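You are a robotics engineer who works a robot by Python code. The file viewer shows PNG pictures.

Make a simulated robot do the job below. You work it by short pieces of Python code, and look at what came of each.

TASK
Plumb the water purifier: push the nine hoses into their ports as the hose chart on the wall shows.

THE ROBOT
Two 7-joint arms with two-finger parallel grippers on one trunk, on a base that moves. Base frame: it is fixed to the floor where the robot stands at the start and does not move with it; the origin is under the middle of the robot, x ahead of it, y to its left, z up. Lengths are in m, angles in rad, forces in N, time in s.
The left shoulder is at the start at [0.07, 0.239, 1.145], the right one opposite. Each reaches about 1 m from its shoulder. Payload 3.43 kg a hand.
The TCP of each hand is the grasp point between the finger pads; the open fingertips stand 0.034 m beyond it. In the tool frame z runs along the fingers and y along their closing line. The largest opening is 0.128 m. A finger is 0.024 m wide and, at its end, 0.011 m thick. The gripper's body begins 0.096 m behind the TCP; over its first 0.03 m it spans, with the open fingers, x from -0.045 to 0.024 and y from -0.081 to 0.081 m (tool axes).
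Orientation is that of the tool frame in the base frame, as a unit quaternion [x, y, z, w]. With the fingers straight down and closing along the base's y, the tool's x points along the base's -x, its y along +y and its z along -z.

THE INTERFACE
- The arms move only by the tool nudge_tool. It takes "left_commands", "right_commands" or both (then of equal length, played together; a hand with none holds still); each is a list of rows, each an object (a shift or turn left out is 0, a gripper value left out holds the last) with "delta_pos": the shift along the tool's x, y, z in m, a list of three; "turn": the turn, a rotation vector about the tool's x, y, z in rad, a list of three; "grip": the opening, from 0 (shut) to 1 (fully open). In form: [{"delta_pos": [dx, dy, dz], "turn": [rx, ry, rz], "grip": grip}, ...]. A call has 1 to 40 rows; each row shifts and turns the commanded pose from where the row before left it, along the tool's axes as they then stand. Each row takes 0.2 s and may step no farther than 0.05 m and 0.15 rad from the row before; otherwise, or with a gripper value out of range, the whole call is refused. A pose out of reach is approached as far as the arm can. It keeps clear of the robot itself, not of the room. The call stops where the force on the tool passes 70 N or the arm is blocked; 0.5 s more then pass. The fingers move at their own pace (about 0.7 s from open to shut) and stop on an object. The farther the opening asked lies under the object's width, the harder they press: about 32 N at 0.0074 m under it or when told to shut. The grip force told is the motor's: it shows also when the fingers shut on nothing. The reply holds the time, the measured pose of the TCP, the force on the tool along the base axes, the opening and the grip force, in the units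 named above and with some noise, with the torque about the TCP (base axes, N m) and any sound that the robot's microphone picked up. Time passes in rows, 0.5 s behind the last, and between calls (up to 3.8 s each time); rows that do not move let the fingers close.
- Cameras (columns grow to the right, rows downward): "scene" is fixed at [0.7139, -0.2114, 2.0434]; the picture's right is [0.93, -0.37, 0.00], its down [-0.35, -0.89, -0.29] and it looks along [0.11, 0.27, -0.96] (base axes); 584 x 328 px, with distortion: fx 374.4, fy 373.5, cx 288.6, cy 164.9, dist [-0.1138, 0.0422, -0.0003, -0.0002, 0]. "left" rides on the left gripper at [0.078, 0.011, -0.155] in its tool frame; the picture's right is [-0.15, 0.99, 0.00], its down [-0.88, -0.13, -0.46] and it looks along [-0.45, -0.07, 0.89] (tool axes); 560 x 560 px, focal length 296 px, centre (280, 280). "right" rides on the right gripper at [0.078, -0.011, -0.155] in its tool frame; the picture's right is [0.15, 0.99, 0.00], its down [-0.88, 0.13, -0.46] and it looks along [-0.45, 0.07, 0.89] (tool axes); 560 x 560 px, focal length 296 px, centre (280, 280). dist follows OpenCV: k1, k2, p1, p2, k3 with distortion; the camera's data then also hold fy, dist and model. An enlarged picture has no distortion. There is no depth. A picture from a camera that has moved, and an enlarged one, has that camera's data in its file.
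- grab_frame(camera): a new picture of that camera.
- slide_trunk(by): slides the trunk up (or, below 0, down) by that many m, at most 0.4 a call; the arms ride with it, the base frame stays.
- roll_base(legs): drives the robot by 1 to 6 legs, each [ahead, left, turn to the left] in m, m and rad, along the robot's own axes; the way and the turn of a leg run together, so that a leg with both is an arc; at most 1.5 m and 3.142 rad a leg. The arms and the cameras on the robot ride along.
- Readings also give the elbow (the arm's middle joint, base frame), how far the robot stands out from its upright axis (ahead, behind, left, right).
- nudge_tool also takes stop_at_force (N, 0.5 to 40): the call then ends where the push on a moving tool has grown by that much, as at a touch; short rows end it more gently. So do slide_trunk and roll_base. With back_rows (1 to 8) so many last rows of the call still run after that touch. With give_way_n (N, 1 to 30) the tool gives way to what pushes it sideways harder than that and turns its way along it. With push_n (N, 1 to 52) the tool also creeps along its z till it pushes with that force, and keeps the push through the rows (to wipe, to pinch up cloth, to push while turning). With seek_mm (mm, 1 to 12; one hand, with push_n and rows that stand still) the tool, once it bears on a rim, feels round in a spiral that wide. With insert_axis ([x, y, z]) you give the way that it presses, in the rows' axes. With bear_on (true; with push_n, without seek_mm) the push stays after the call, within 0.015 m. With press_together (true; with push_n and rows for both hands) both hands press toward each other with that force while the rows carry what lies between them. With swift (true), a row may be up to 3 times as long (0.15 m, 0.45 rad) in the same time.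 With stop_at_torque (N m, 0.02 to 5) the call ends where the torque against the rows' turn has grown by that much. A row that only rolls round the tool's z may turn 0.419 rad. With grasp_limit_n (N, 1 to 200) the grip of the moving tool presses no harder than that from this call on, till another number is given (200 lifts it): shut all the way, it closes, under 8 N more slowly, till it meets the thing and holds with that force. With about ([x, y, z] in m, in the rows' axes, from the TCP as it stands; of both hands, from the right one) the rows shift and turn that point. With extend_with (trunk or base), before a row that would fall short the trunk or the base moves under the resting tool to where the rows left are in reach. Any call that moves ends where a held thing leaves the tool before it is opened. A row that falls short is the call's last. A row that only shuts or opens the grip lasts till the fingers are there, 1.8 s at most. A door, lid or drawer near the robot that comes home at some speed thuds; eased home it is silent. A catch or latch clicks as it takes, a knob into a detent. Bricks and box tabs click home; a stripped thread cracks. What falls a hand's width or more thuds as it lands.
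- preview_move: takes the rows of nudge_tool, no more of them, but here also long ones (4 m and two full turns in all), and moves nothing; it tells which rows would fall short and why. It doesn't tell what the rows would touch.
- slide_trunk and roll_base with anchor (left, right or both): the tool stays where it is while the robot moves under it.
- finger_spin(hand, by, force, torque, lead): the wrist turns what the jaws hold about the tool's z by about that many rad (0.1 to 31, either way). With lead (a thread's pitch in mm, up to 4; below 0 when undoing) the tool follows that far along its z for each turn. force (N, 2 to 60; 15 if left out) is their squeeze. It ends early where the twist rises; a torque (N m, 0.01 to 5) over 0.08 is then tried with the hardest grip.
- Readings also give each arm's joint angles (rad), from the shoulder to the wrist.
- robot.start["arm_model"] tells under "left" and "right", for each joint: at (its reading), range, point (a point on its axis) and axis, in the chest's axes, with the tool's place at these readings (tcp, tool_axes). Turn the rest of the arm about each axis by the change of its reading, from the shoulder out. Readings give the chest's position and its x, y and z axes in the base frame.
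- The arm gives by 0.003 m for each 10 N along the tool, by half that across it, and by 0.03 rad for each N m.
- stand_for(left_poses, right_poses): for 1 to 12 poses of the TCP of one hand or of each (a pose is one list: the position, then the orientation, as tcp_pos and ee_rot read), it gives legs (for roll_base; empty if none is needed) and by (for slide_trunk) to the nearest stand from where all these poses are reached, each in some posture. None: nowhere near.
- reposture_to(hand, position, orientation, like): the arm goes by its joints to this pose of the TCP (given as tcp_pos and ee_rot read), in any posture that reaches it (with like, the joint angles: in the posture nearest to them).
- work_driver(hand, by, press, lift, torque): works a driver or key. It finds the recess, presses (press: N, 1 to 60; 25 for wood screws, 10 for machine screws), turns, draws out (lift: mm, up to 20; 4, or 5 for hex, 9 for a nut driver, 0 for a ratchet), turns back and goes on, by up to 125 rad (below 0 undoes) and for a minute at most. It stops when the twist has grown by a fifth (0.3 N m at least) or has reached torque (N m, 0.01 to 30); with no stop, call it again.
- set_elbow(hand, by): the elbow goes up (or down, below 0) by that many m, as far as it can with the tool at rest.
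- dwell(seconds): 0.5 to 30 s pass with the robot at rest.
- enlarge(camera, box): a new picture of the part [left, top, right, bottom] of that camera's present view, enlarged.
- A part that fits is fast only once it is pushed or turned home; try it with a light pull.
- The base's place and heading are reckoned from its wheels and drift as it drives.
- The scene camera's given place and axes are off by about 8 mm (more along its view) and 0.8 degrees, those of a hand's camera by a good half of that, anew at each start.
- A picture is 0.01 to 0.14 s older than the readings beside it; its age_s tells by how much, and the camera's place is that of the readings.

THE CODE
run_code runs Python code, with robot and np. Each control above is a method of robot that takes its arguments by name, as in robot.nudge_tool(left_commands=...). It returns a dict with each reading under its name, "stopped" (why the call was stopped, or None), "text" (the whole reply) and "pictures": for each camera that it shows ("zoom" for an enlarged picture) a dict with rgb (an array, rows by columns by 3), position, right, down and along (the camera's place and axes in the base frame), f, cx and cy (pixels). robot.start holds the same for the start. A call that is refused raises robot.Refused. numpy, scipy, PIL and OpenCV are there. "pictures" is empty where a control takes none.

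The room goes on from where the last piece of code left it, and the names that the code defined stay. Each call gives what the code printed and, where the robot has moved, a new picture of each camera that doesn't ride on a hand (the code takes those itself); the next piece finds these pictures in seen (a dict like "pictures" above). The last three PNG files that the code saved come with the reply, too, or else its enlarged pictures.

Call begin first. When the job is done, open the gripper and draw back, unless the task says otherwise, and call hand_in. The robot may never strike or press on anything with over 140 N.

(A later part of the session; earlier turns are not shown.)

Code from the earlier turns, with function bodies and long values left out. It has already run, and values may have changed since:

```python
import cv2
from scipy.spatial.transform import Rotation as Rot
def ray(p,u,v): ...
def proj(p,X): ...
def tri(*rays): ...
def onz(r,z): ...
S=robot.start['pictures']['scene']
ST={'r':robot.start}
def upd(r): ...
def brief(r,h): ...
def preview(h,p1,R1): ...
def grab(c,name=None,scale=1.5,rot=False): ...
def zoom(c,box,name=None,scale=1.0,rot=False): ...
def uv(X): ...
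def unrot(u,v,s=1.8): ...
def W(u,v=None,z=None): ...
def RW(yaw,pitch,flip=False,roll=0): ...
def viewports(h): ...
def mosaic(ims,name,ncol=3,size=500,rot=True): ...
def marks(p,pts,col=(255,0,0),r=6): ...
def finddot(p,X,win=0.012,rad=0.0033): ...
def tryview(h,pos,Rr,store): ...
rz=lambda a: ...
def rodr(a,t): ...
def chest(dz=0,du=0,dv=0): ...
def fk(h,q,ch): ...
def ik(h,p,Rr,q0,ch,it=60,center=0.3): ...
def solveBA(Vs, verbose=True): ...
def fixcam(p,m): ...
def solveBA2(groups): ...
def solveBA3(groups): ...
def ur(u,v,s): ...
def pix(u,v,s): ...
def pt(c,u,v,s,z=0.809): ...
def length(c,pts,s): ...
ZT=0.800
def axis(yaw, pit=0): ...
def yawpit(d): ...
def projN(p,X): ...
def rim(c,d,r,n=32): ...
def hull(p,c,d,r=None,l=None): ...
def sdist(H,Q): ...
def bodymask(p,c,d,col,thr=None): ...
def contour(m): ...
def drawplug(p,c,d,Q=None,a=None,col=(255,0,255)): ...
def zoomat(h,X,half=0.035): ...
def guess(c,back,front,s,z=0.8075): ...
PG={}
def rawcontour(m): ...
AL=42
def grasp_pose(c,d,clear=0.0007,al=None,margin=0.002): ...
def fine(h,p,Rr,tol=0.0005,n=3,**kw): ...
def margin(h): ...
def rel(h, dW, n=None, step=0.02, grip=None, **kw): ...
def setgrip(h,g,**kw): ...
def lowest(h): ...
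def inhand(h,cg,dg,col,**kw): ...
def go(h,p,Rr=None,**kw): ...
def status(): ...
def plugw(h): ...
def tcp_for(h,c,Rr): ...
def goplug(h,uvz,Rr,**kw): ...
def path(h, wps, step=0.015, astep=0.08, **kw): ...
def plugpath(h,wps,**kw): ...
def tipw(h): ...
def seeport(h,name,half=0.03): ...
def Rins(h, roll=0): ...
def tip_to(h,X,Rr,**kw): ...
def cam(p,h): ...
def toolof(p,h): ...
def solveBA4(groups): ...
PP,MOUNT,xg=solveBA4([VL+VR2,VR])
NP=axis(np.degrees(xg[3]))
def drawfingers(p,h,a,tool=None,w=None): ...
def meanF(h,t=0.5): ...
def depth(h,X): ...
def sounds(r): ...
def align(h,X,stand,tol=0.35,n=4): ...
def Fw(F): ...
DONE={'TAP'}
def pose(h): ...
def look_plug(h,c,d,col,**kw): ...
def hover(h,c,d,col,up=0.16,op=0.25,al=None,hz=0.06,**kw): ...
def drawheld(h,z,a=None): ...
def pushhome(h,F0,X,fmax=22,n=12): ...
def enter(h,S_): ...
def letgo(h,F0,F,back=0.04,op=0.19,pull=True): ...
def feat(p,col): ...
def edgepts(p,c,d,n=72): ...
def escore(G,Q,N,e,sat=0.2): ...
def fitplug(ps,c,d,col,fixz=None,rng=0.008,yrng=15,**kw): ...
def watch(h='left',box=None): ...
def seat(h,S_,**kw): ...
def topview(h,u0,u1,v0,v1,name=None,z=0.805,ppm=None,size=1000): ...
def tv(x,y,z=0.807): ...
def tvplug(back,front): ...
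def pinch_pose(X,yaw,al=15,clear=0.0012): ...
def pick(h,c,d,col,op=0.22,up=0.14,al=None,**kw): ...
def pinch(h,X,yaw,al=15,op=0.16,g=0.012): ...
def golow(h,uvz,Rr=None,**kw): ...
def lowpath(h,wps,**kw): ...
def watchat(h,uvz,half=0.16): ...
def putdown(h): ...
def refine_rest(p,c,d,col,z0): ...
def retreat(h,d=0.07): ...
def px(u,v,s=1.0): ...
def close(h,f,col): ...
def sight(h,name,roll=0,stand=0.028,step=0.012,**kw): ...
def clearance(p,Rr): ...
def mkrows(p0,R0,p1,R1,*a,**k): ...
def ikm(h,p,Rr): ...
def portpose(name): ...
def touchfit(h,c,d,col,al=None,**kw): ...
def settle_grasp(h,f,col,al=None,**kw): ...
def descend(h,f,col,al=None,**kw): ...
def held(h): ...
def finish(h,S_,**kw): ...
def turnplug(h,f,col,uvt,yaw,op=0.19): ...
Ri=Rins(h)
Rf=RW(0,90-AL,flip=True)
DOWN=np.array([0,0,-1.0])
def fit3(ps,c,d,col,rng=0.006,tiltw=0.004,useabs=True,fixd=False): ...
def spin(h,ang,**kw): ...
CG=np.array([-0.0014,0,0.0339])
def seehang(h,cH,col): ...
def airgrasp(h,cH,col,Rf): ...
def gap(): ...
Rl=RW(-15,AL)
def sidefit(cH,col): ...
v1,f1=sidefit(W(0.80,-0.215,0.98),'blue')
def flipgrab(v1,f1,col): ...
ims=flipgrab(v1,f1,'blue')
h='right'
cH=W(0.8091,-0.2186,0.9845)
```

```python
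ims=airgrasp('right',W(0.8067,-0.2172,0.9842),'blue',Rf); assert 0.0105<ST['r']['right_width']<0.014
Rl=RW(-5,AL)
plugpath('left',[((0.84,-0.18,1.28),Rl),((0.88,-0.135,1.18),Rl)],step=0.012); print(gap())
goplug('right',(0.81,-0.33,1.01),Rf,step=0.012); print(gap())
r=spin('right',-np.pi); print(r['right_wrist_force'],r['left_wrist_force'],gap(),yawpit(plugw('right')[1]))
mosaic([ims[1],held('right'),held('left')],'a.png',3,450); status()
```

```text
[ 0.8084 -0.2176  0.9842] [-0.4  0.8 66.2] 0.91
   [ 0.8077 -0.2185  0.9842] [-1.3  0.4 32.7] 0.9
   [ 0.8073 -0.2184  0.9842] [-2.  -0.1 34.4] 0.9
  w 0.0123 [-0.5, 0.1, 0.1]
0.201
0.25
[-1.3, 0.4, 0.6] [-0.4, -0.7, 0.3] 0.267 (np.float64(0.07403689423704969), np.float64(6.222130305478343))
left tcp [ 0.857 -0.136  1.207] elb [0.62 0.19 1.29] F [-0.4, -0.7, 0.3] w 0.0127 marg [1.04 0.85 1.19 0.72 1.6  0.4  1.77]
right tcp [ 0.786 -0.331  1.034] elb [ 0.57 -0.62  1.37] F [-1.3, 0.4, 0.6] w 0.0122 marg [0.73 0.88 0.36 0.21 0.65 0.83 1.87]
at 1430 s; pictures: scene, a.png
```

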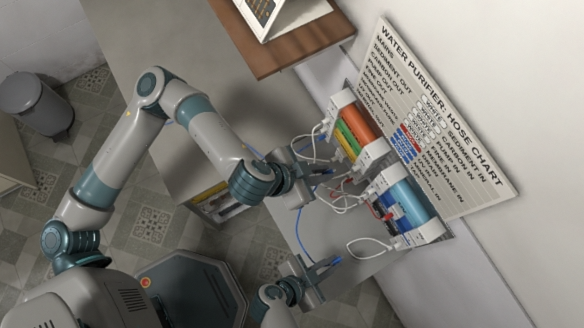

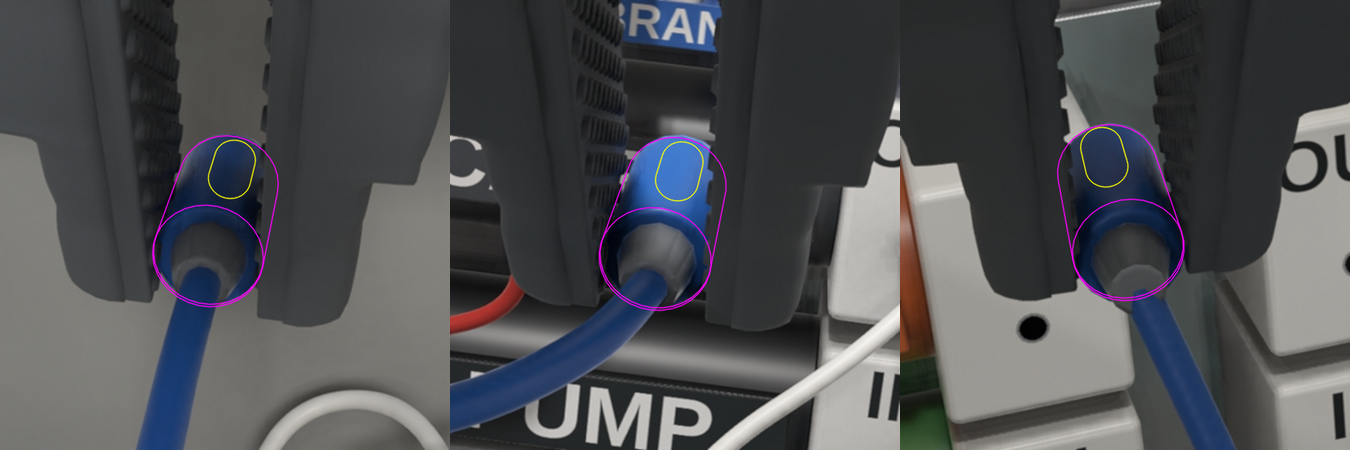

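```python
r=upd(robot.set_elbow(hand='right',by=-0.12))
goplug('left',(0.89,-0.17,1.17),RW(-10,AL),step=0.012)
goplug('right',(0.88,-0.385,1.03),Rins('right'),step=0.012); print(gap())
goplug('left',(0.91,-0.18,1.16),RW(-12,AL),step=0.012); print(gap())
h='right'; S_=sight(h,'PURE'); print(gap(),meanF(h)); im=None
if S_['ok']:
    ok,im=seat(h,S_); print(ok)
    if ok: retreat(h,0.05); go(h,W(0.78,-0.58,1.12),RW(25,42),grip=1.0)
mosaic([S_['im']]+([im] if im is not None else [])+[held('left')],'a.png',3,450); status()
```

```text
0.261
0.249
   PURE seen-model [-0.   0.3 -0.3] port-tip [27.7  2.9  0.1]
0.262 [ 0.31  0.01 -0.52]
   entered [ 2.7 -0.9  0. ] [-1.3 -0.1 -0.1] []
    [ 2.1 -1.4  0.1] [-4.   0.1 -0.8]  []
    [ 2.5 -0.7 -0.3] [-9.1 -0.2 -0. ]  []
    [ 4.1 -1.2  0.7] [-11.3  -2.6  -1.7]  []
    [ 6.7 -0.6  0.5] [-8.8 -2.  -1.7]  ['heard: snap']
   pull [ 3.2  0.2 -0.8] moved -0.1 mm
True
left tcp [ 0.887 -0.175  1.186] elb [0.63 0.17 1.27] F [1.5, 0.3, 0.2] w 0.0127 marg [1.1  0.79 1.19 0.81 1.64 0.5  1.9 ]
right tcp [ 0.78  -0.579  1.119] elb [ 0.38 -0.85  1.2 ] F [-0.4, 0.0, -0.2] w 0.128 marg [0.99 1.26 0.96 0.47 1.31 0.87 0.22]
at 1458 s; pictures: scene, a.png
```

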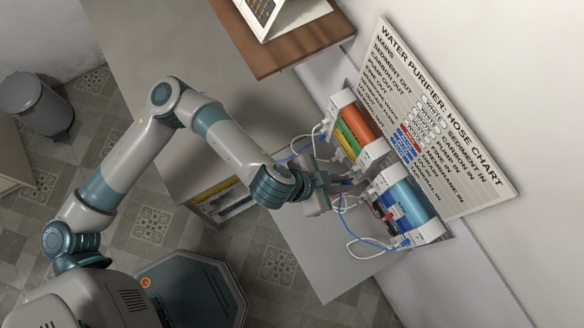

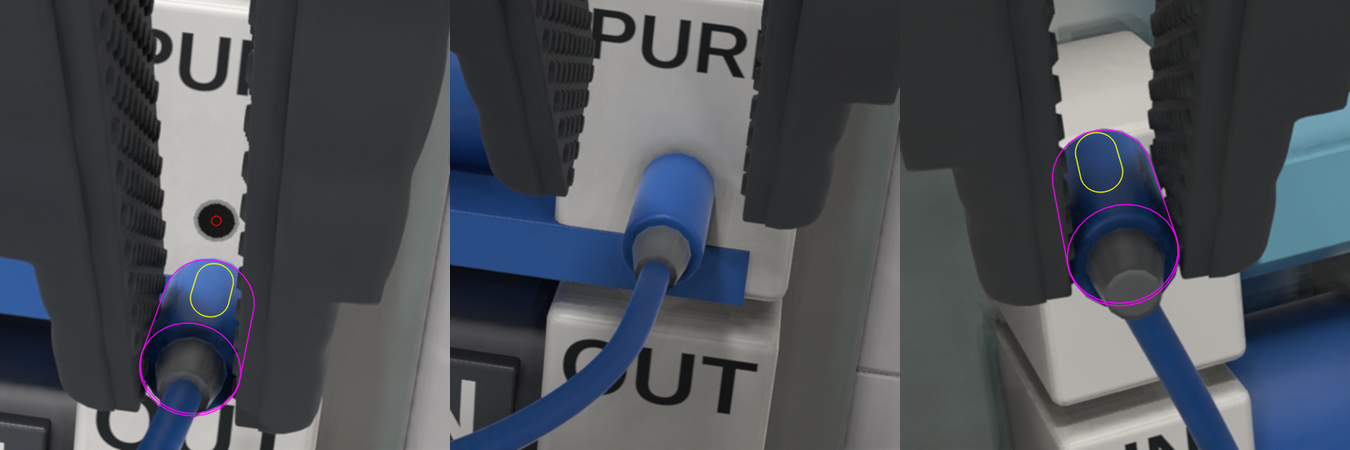

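```python
go('right',W(0.76,-0.66,1.10),RW(28,42))
h='left'; Ri=Rins(h)
plugpath(h,[((0.89,-0.30,1.16),Ri),((0.91,-0.38,1.12),Ri)],step=0.012)
S_=sight(h,'UV_IN'); print(meanF(h))
mosaic([S_['im'],watchat('right',(0.94,-0.37,1.0),0.15)],'a.png',2,480); status()
```

```text
Traceback (most recent call last):
  File "code127", line 2, in <module>
    go('right',W(0.76,-0.66,1.10),RW(28,42))
    ~~^^^^^^^^^^^^^^^^^^^^^^^^^^^^^^^^^^^^^^
  File "code31", line 5, in go
    if 'every row' not in t: raise RuntimeError(t)
                             ^^^^^^^^^^^^^^^^^^^^^
RuntimeError: right hand would fall short: row 1 (row 1: joint 7 at its end (1 is at the shoulder); short by 0.024 m and 0.017 rad; another posture of the arm reaches the last pose; with extend_with the robot looks for a place from which the rows are in reach)
at 1458 s; pictures: scene
```

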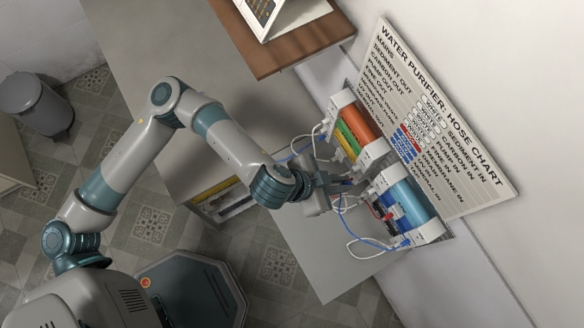

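```python
go('right',W(0.78,-0.66,1.10),RW(10,42))
h='left'; Ri=Rins(h)
plugpath(h,[((0.89,-0.30,1.16),Ri),((0.91,-0.38,1.12),Ri)],step=0.012)
S_=sight(h,'UV_IN'); print(meanF(h))
mosaic([S_['im'],grab('right')['rgb']],'a.png',2,480); status()
```

```text
UV_IN seen-model [ 0.  -1.3  0.2] port-tip [29.4 -5.8  0.4]
[-0.1  -0.05 -0.13]
left tcp [ 0.942 -0.379  1.114] elb [ 0.65 -0.07  1.24] F [-0.7, 0.0, -0.5] w 0.0127 marg [1.15 0.24 1.05 1.05 1.79 0.54 1.73]
right tcp [ 0.78  -0.661  1.102] elb [ 0.35 -0.86  1.19] F [0.3, -0.4, 0.1] w 0.128 marg [0.93 1.17 0.87 0.48 1.17 0.82 0.37]
at 1467 s; pictures: scene, a.png
```

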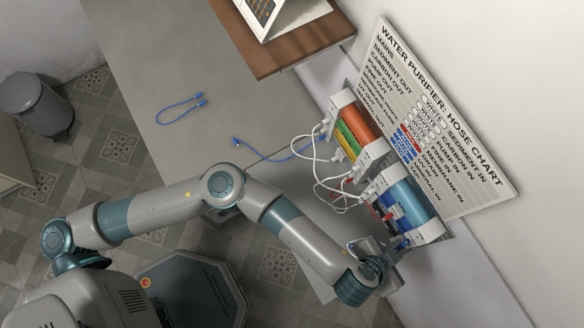

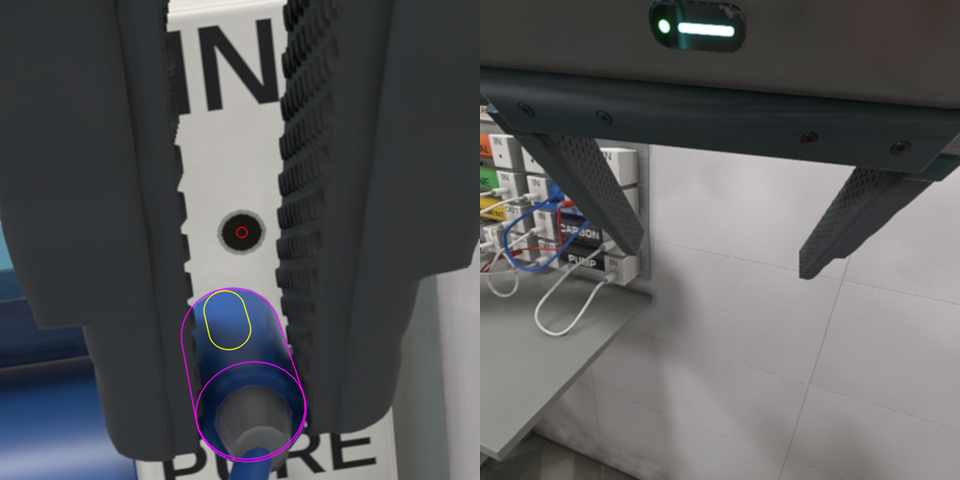

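```python
ok,im=seat(h,S_); print(ok); assert ok
retreat(h,0.05); go(h,W(0.78,-0.10,1.16),RW(-10,AL)); go(h,W(0.72,0.30,1.08),RW(0,AL))
ims=[im]+pick(h,*PG['B3r'],'blue',up=0.10); Rl=RW(-15,AL)
plugpath(h,[((0.70,0.38,0.95),Rl),((0.70,0.36,1.10),Rl),((0.71,0.30,1.24),Rl),((0.75,0.02,1.31),Rl),((0.79,-0.08,1.34),Rl),((0.83,-0.15,1.34),Rl)],step=0.015); upd(robot.dwell(seconds=6))
ims.append(held(h))
go('right',W(0.76,-0.50,1.06),RW(10,45)); go('right',W(0.74,-0.29,0.99),RW(20,48))
z1=zoomat('right',W(0.78,-0.14,0.99),0.08); mosaic([ims[0],ims[-1],z1['rgb']],'a.png',3,500); status()
```

```text
entered [2.8 0.7 0.3] [-2.7  3.1 -0.2] []
    [ 2.9  0.8 -0.3] [-3.9  1.8 -0.2]  []
    [3.8 0.8 0.3] [-7.8  2.9  0.8]  []
    [ 4.8  0.6 -0.1] [-10.3   3.9  -1. ]  []
    [ 5.4  1.4 -0.5] [-12.1   4.2  -1.1]  []
    [ 9.4  0.8 -0.3] [-10.3   3.9  -1.9]  ['heard: snap']
   pull [ 5.3  0.2 -0.8] moved -0.5 mm
True
  plug [0.7117 0.3899 0.807 ] yaw -0.4 rms 0.81 moved [ 0.5 -1.1  0. ]
  touch True z 0.8006 shift [-0.7 -0.2 -0.4] cg [ 0.4  0.2 36. ] pitch 0.4 dy 0.01 score 0.86
  width 0.0126 0.0126 None
left tcp [ 0.807 -0.142  1.369] elb [0.59 0.18 1.37] F [0.1, -0.1, 0.1] w 0.0121 marg [0.85 0.82 1.36 0.91 1.37 0.31 2.05]
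right tcp [ 0.74  -0.289  0.988] elb [ 0.6  -0.68  1.2 ] F [0.1, 0.1, 0.2] w 0.128 marg [1.24 1.06 0.81 0.08 0.45 0.65 1.44]
at 1527 s; pictures: scene, a.png
```

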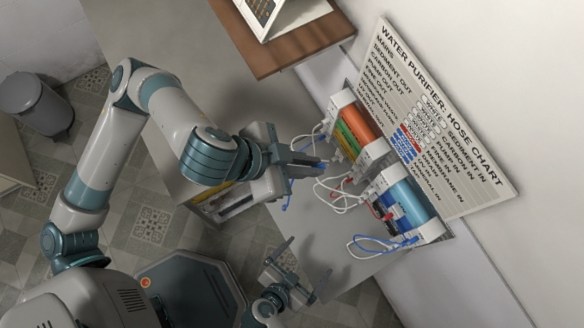

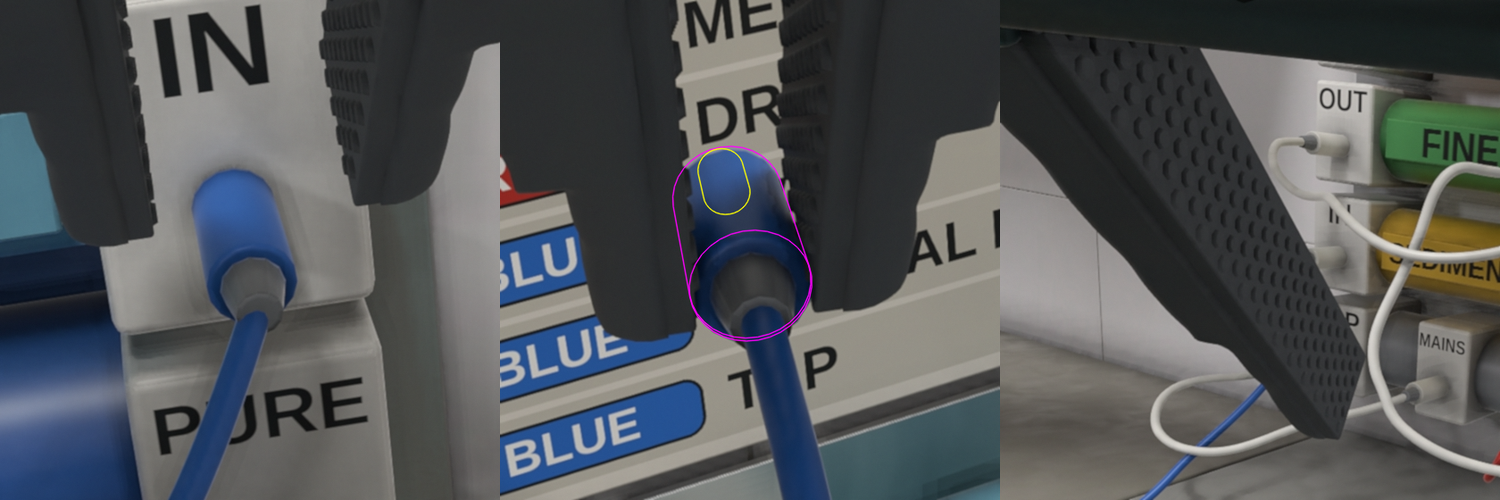

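```python
go('right',W(0.72,-0.23,1.01),RW(28,48))
cg_=onz(ray(S,284,207),1.0); print(uv(cg_))
z1=zoomat('right',W(0.765,-0.14,1.0),0.08)
F=feat(z1,'blue'); m=cv2.morphologyEx((F>0.5).astype(np.uint8),cv2.MORPH_OPEN,np.ones((27,27),np.uint8)); ys,xs=np.nonzero(m); print(len(xs))
o,dd=ray(z1,xs.mean(),ys.mean()); cH=o+dd*((W(0.765,-0.14,1.0)-o)@dd); print(uv(cH))
v1,f1=sidefit(cH,'blue')
mosaic([z1['rgb'],drawplug(v1,f1['c'],f1['d'])],'a.png',2,450)
```

```text
[ 0.7617 -0.1343  1.    ]
4007
[ 0.7583 -0.1341  0.9977]
   [ 0.7659 -0.1261  0.9959] [ 0.  0. -1.] 0.99
   [ 0.7661 -0.1257  0.996 ] [-0.005 -0.026 -1.   ] 0.99
   [ 0.7662 -0.1255  0.9959] [-0.007 -0.016 -1.   ] 0.99
at 1530 s; pictures: scene, a.png
```

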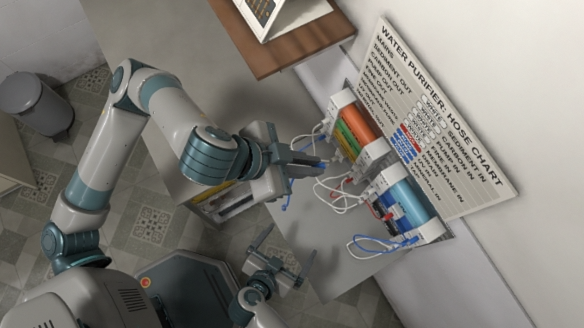

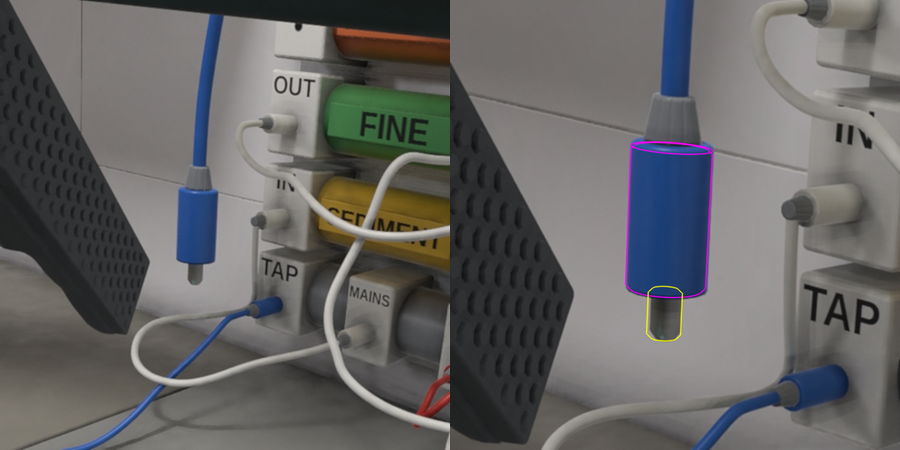

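```python
def flipgrab(v1,f1,col):
    h='right'; cH=f1['c']
    go(h,W(0.76,-0.44,1.06),RW(5,48),grip=0.3); spin(h,np.pi)
    pg=cH-Rf.apply(CG)
    go(h,pg+Rf.apply([0,0,-0.07])+W(0,-0.10,0),Rf); go(h,pg+Rf.apply([0,0,-0.06]),Rf,step=0.015); upd(robot.dwell(seconds=1))
    v2=zoomat(h,cH,0.04); f=fit3([v2],cH,DOWN,col,rng=0.015,useabs=False,fixd=True); X=onz((v2['position'],f['c']-v2['position']),cH[2])
    print('  hang',uv(X),uv(f['c']),f['rms']); assert f['rms']>0.6 and np.linalg.norm(X-cH)<0.01
    return [drawplug(v2,X,DOWN)]+airgrasp(h,X,col,Rf)
ims=flipgrab(v1,f1,'blue'); assert 0.0105<ST['r']['right_width']<0.014
Rl=RW(-5,AL)
plugpath('left',[((0.84,-0.11,1.28),Rl),((0.87,-0.055,1.19),Rl)],step=0.012); print(gap())
goplug('right',(0.80,-0.25,1.04),Rf,step=0.012); print(gap())
r=spin('right',-np.pi); print(r['right_wrist_force'],r['left_wrist_force'],gap(),yawpit(plugw('right')[1]))
mosaic([ims[2],held('right'),held('left')],'a.png',3,450); status()
```

```text
hang [ 0.763  -0.1306  0.9959] [ 0.7619 -0.1304  0.9979] 0.9150101942643301
   [ 0.7644 -0.1275  0.9959] [-1.8 -1.5 65.3] 0.92
   [ 0.7634 -0.1282  0.9959] [-1.3  0.  32.9] 0.91
  w 0.0124 [-0.4, 0.4, 0.4]
0.205
0.237
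[-0.3, -0.7, 0.2] [0.1, -0.1, 0.1] 0.255 (np.float64(-0.3932967362491973), np.float64(6.256212705733754))
left tcp [ 0.847 -0.056  1.216] elb [0.59 0.26 1.27] F [0.1, -0.1, 0.1] w 0.0121 marg [1.05 1.02 1.23 0.63 1.57 0.39 1.86]
right tcp [ 0.776 -0.251  1.063] elb [ 0.56 -0.5   1.44] F [-0.3, -0.7, 0.2] w 0.0121 marg [0.58 0.6  0.32 0.3  0.82 0.93 2.01]
at 1561 s; pictures: scene, a.png
```

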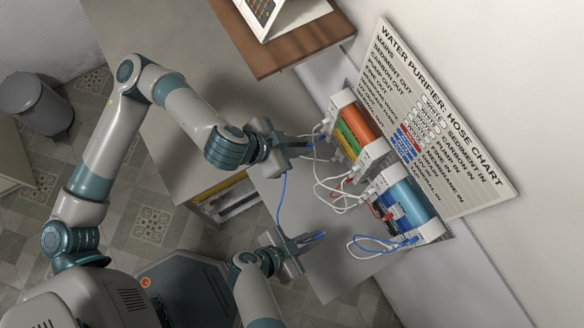

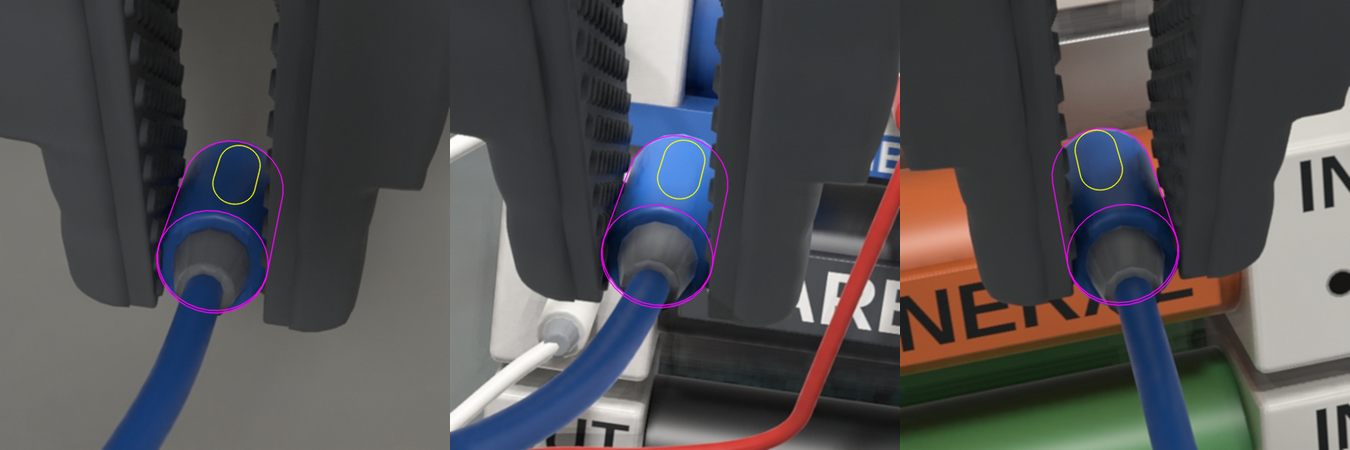

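```python
r=upd(robot.set_elbow(hand='right',by=-0.15))
goplug('right',(0.86,-0.30,1.13),RW(5,AL),step=0.012); print(gap())
goplug('left',(0.88,-0.09,1.14),Rins('left'),step=0.012); print(gap())
goplug('right',(0.90,-0.35,1.16),RW(8,AL),step=0.012); print(gap())
h='left'; S_=sight(h,'MIN_IN'); print(gap(),meanF(h)); im=None
if S_['ok']:
    ok,im=seat(h,S_); print(ok)
    if ok:
        retreat(h,0.04); go(h,W(0.78,0.02,1.14),RW(-25,42)); go(h,W(0.76,0.10,1.08),RW(-40,45),grip=1.0)
        h='right'; goplug(h,(0.90,-0.22,1.13),Rins(h),step=0.012); S2=sight(h,'UV_OUT')
        mosaic([S_['im'],im,S2['im']],'a.png',3,450)
status()
```

```text
0.252
0.214
0.265
   MIN_IN seen-model [ 0.  -0.1  0.4] port-tip [27.2 -3.3 -0.4]
0.239 [ 0.28 -0.23 -0.51]
   entered [ 3.8 -0.3  0.4] [-1.1 -0.5 -0.3] []
    [ 3.7 -0.2  0.4] [-2.8 -2.1 -1.1]  []
    [ 4.2 -0.   0.1] [-6.5  0.1 -0.8]  []
    [ 5.3 -0.1  0.2] [-8.4 -0.5 -0.6]  []
    [6.4 0.2 0.3] [-11.8   1.6  -0.8]  []
    [ 9.1 -0.1 -0. ] [-9.7  1.3 -2.6]  ['heard: snap']
   pull [ 4.4 -0.6 -0.9] moved 0.2 mm
True
   UV_OUT seen-model [ 0.  -0.8  0.1] port-tip [26.9  4.8 -0.9]
left tcp [0.761 0.101 1.08 ] elb [0.4  0.44 1.15] F [-1.0, 0.3, -0.3] w 0.1275 marg [1.44 1.29 1.36 0.37 1.28 0.94 2.8 ]
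right tcp [ 0.943 -0.22   1.112] elb [ 0.64 -0.53  1.29] F [-0.5, -0.2, -0.3] w 0.0122 marg [1.05 0.68 0.86 0.96 0.91 0.68 1.2 ]
at 1600 s; pictures: scene, a.png
```

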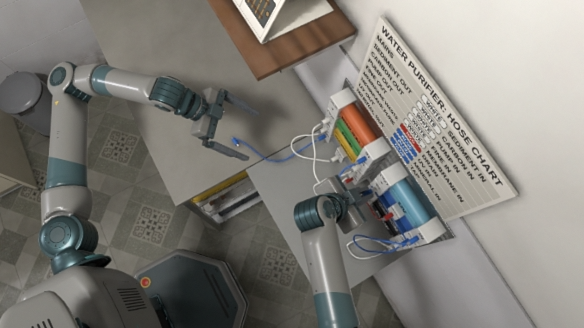

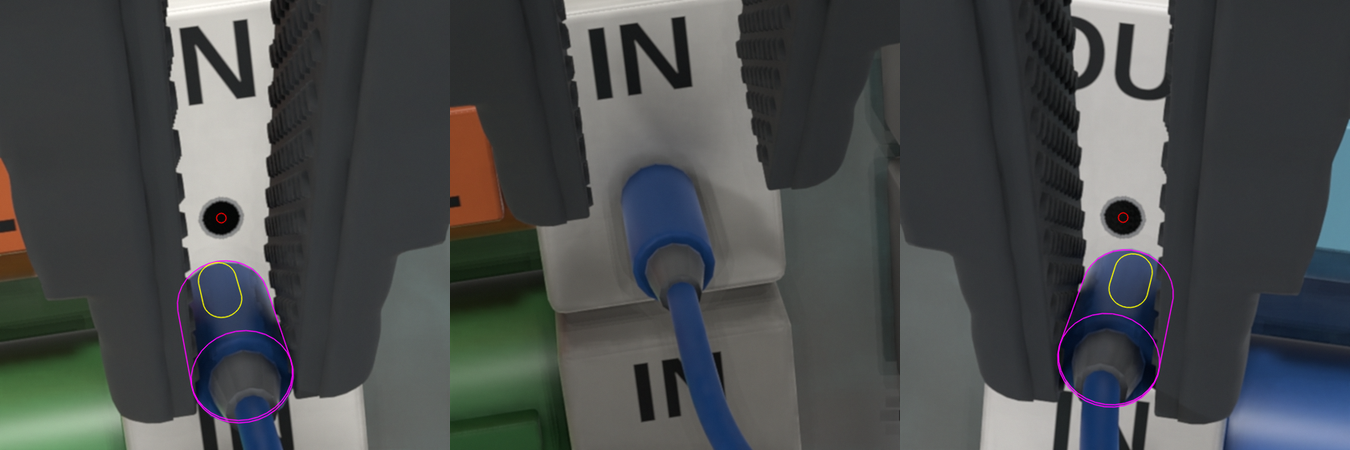

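```python
ok,im=seat('right',S2); print(ok); assert ok
retreat('right',0.05); go('right',W(0.76,-0.36,1.14),RW(25,42),grip=1.0)
mosaic([im,watchat('right',(0.92,0.04,0.95),0.2)],'a.png',2,560)
go('left',W(0.745,0.17,1.03),RW(0,5)); topview('left',0.64,1.0,-0.04,0.34,'b.png',size=700); print(len(DONE))
```

```text
entered [ 4.4  0.3 -1.6] [-0.1  0.8 -0.3] []
    [ 4.6 -0.1 -1. ] [-2.8  0.4 -2.4]  []
    [ 4.4  0.2 -1. ] [-5.4 -0.4 -2.3]  []
    [ 5.7 -0.1 -0.9] [-7.7 -0.5 -2.5]  []
    [ 6.3  0.5 -0.3] [-11.4  -0.7  -2.2]  []
    [ 9.7 -0.1 -0.6] [-9.4 -0.2 -3.7]  ['heard: snap']
   pull [ 3.1  1.  -0.8] moved 0.5 mm
True
17
at 1622 s; pictures: scene, a.png, b.png
```

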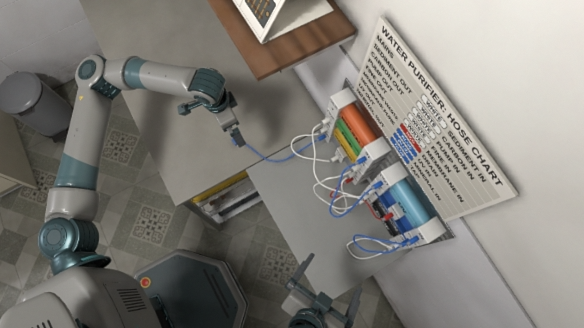

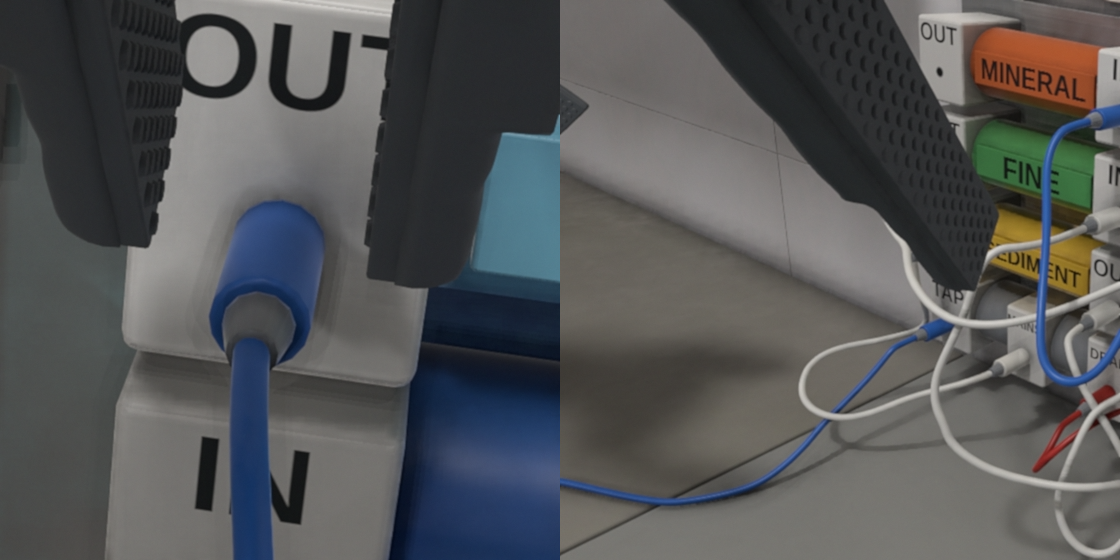

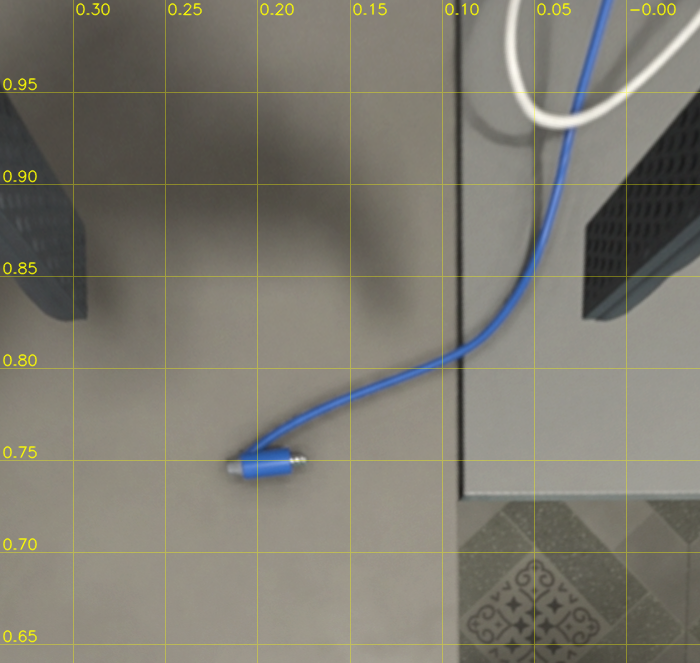

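```python
h='left'
a=pinch(h,tv(345,398,0.803),-68,al=10,op=0.14); assert ST['r']['left_width']>0.003
lowpath(h,[((0.84,0.16,0.806),RW(-75,10)),((0.90,0.165,0.806),RW(-85,10)),((0.885,0.135,0.806),RW(-100,10)),((0.84,0.115,0.806),RW(-118,8)),((0.795,0.105,0.803),RW(-122,8))],step=0.008,astep=0.06)
setgrip(h,0.15); rel(h,[0,0,0.06],step=0.012)
go('left',W(0.745,0.15,1.02),RW(0,8),grip=1.0); topview('left',0.68,1.0,-0.04,0.30,'b.png',size=700);
```

```text
pinch z 0.8017 False
  w 0.0037 32.3
at 1644 s; pictures: scene, b.png
```

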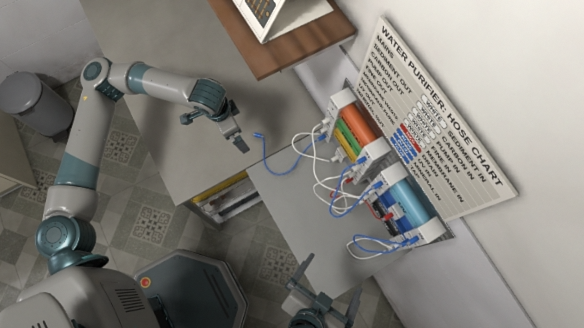

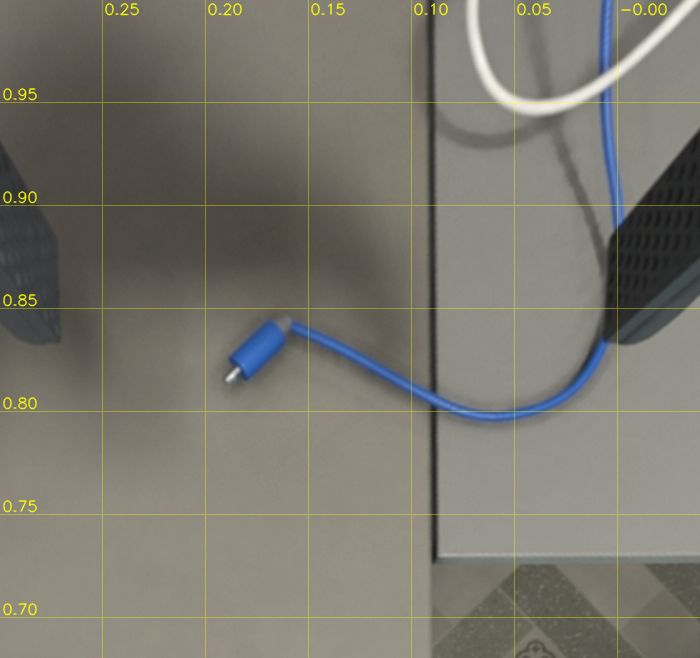

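```python
cb=tvplug((279,328),(240,370)); f=look_plug(h,*cb,'blue'); y0=yawpit(f['d'])[0]
R1=RW(y0-180,0); R2=RW(y0-180-100,0)
def vpose(c,Rr,cl): return np.r_[c[:2],ZT+cl]-Rr.apply([0,0,0.034])
c1=f['c']+f['d']*0.002; c2=f['c']-f['d']*0.02+axis(y0-100)*0.022
print(ikm(h,vpose(c2,R2,0.001),R2))
go(h,vpose(c1,R1,0.06),R1,grip=0.2); go(h,vpose(c1,R1,0.006),R1,step=0.012); r=rel(h,[0,0,-0.010],n=12,stop_at_force=3); rel(h,[0,0,0.001])
r=setgrip(h,0.0); print(r['left_width']); assert 0.0105<r['left_width']<0.014
path(h,[(vpose(c1,R1,0.008),R1),(vpose(c2,R2,0.008),R2),(vpose(c2,R2,0.0015),R2)],step=0.006,astep=0.1)
setgrip(h,0.2); rel(h,[0,0,0.06],step=0.012)
go('left',W(0.745,0.15,1.02),RW(0,8),grip=1.0); topview('left',0.68,1.0,-0.04,0.30,'b.png',size=700);
```

```text
plug [0.8287 0.1748 0.807 ] yaw 133.8 rms 0.92 moved [-0.9  0.8 -0. ]
(np.float64(0.0), array([1.48, 1.21, 0.9 , 1.14, 1.32, 0.61, 1.02]))
0.0128
at 1664 s; pictures: scene, b.png
```

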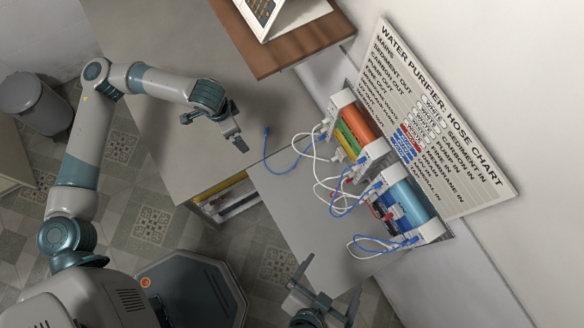

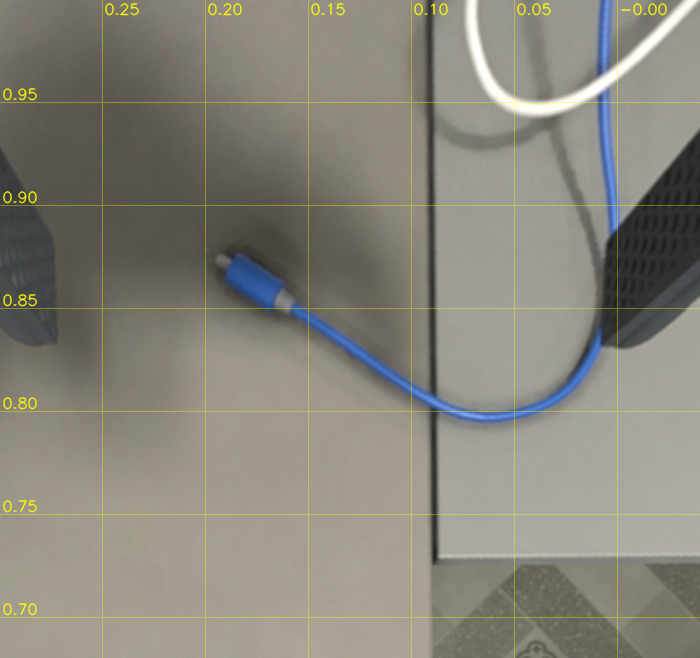

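```python
cb=tvplug((272,294),(233,266)); go(h,W(0.82,0.16,0.99),RW(30,30))
ims=pick(h,*cb,'blue',up=0.10); Rc=pose(h)[1]; Ri=Rins(h,30); print(clearance(tcp_for(h,PP['MIN_OUT']-NP*0.012,Ri),Ri))
plugpath(h,[((0.88,0.19,0.90),Rc),((0.92,0.19,0.98),RW(15,AL))],step=0.01,stop_at_force=4); a=watchat('right',(0.93,0.06,0.93),0.18)
plugpath(h,[((0.92,0.11,1.05),Ri),((0.93,0.045,1.085),Ri)],step=0.01,stop_at_force=4)
S_=sight(h,'MIN_OUT',roll=30); print(meanF(h))
mosaic([ims[1],a,S_['im'],watchat('right',(0.95,0.04,0.98),0.18)],'a.png',2,520); status()
```

```text
plug [0.8611 0.1742 0.807 ] yaw 56.2 rms 0.82 moved [-1.2 -3.3  0. ]
  touch True z 0.8017 shift [ 0.1  0.  -1.2] cg [ 0.6 -0.  36. ] pitch 0.0 dy 0.01 score 0.89
  width 0.0129 0.0129 None
0.059466550847991066
   MIN_OUT seen-model [ 0.  -1.   0.1] port-tip [28.6 -3.3 -1. ]
[ 0.11  0.11 -0.53]
left tcp [0.939 0.025 1.111] elb [0.62 0.24 1.21] F [0.9, -0.1, -1.0] w 0.0129 marg [1.24 0.96 1.08 0.78 2.03 0.25 2.17]
right tcp [ 0.76  -0.361  1.139] elb [ 0.52 -0.75  1.27] F [0.0, -0.1, 0.4] w 0.1276 marg [0.97 1.27 1.01 0.28 1.1  0.76 0.89]
at 1694 s; pictures: scene, a.png
```

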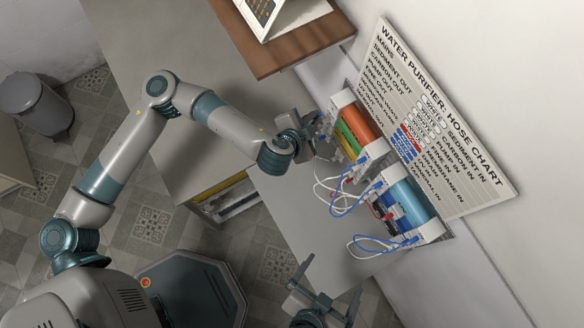

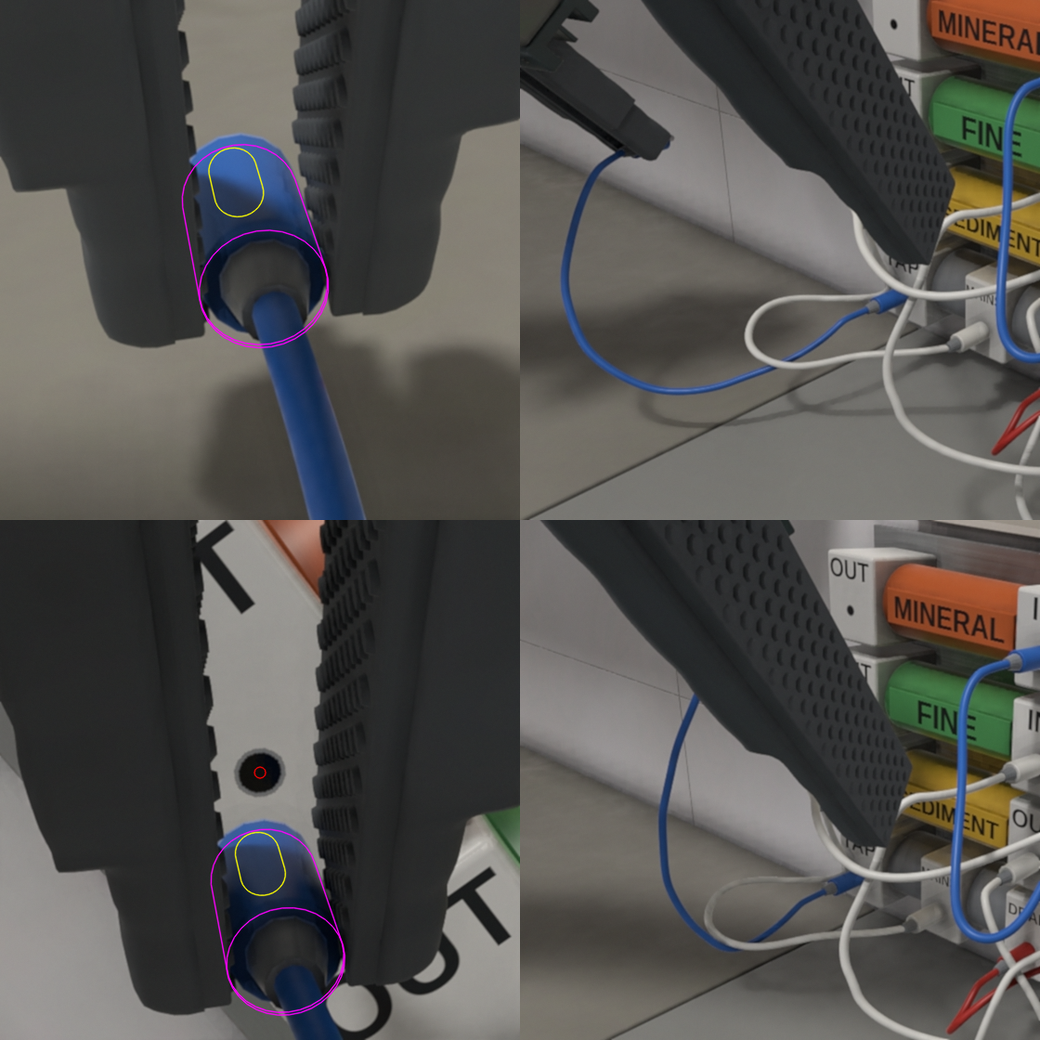

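```python
upv=Rot.from_rotvec(NP*np.radians(30)).apply([0,0,1]); S_['e']-=upv*0.0008
ok,im=seat(h,S_,back=0.035); print(ok,len(DONE))
if ok: mosaic([im],'a.png',1,450)
status()
```

```text
entered [ 3.8  0.7 -1.4] [-1.9 -0.4  0.6] []
    [ 3.4  1.2 -1.2] [-5.3 -1.1 -1.2]  []
    [ 4.5  1.  -0.6] [-8.8 -0.2 -1.6]  []
    [ 4.7 -0.3 -1. ] [-11.5  -0.   -1.6]  []
    [ 7.7  1.  -0.5] [-8.6 -0.5 -2.8]  ['heard: snap']
   pull [ 5.   0.2 -1.2] moved -0.8 mm
True 18
left tcp [0.952 0.01  1.133] elb [0.63 0.21 1.22] F [0.8, 0.3, -0.2] w 0.0244 marg [1.22 0.91 1.12 0.86 2.02 0.24 2.22]
right tcp [ 0.759 -0.362  1.139] elb [ 0.52 -0.75  1.27] F [-0.2, -0.5, 0.7] w 0.1276 marg [0.97 1.27 1.01 0.28 1.1  0.76 0.89]
at 1709 s; pictures: scene, a.png
```

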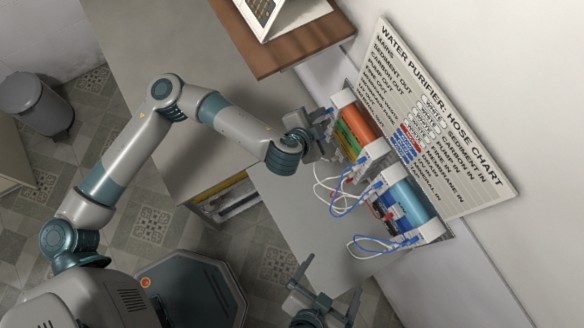

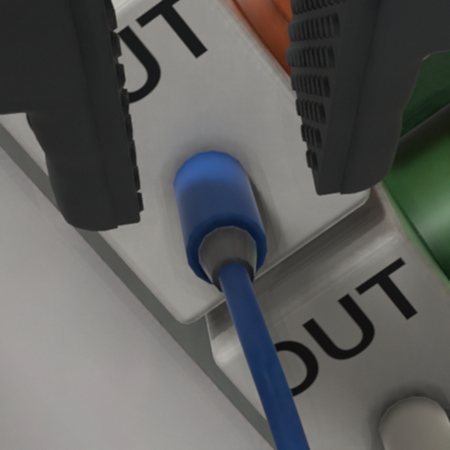

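```python
h='left'; retreat(h,0.04); rel(h,W(-0.10,-0.02,0),step=0.015); go(h,W(0.72,-0.02,1.14),RW(-15,45),grip=1.0); go(h,W(0.72,0.14,1.12),RW(-40,45))
go('right',W(0.72,-0.19,1.13),RW(0,50)); upd(robot.dwell(seconds=2))
def whole(h,name,m=22):
    p=cam(grab(h),h); q=projN(p,np.array(list(PP.values())+[W(0.88,-0.2,0.8)])); lo=np.clip(q.min(0)-m,0,560);hi=np.clip(q.max(0)+m,0,560)
    zoom(h,[lo[0],lo[1],hi[0],hi[1]],name,1.9,rot=True)
go('right',W(0.76,-0.20,1.20),RW(0,58)); whole('right','a.png')
go('right',W(0.76,-0.50,1.12),RW(15,42))
go('left',W(0.76,0.12,1.10),RW(-42,52)); go('left',W(0.80,0.14,1.06),RW(-55,56)); whole('left','b.png',15)
```

```text
at 1726 s; pictures: scene, a.png, b.png
```

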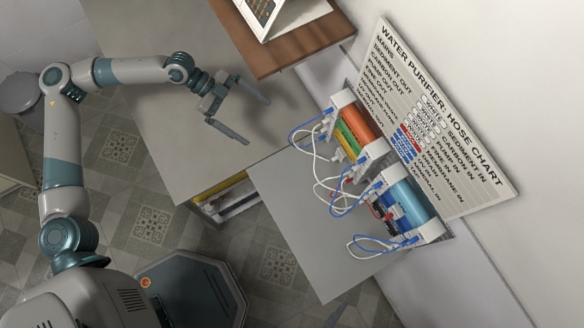

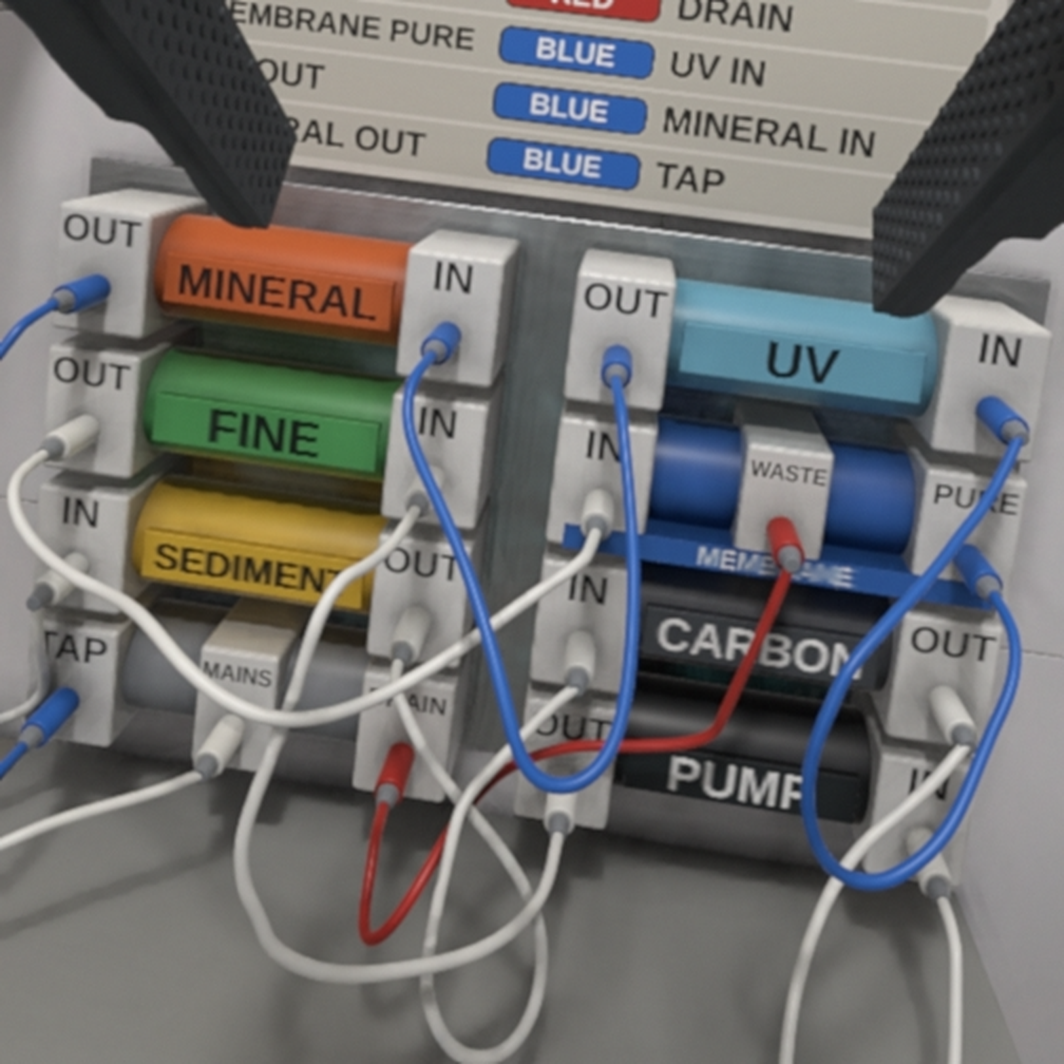

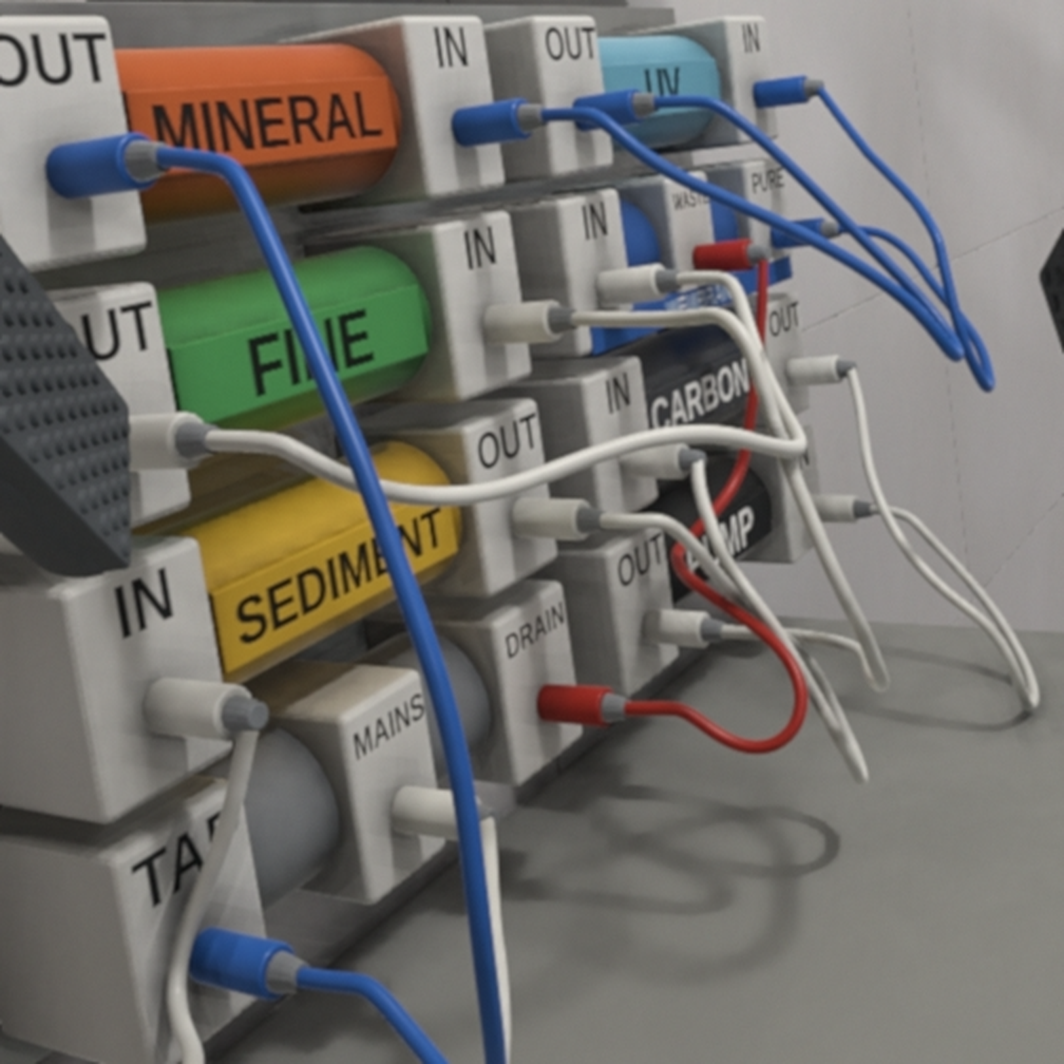

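```python
try:
    status()
except Exception as e:
    print('status err', e)
from PIL import Image
for cam in ['scene','left','right']:
    r = robot.grab_frame(camera=cam)
    Image.fromarray(r['pictures'][cam]['rgb']).save(f'/tmp/final_{cam}.png')
```

```text
left tcp [0.801 0.139 1.059] elb [0.38 0.44 1.16] F [0.0, 0.6, -0.1] w 0.1279 marg [1.32 1.24 1.03 0.65 0.75 1.22 2.39]
right tcp [ 0.758 -0.502  1.121] elb [ 0.43 -0.82  1.24] F [0.4, 0.2, -0.1] w 0.1276 marg [0.93 1.4  0.92 0.27 1.1  0.76 0.76]
at 1726 s; pictures: final_scene.png, final_left.png, final_right.png
```

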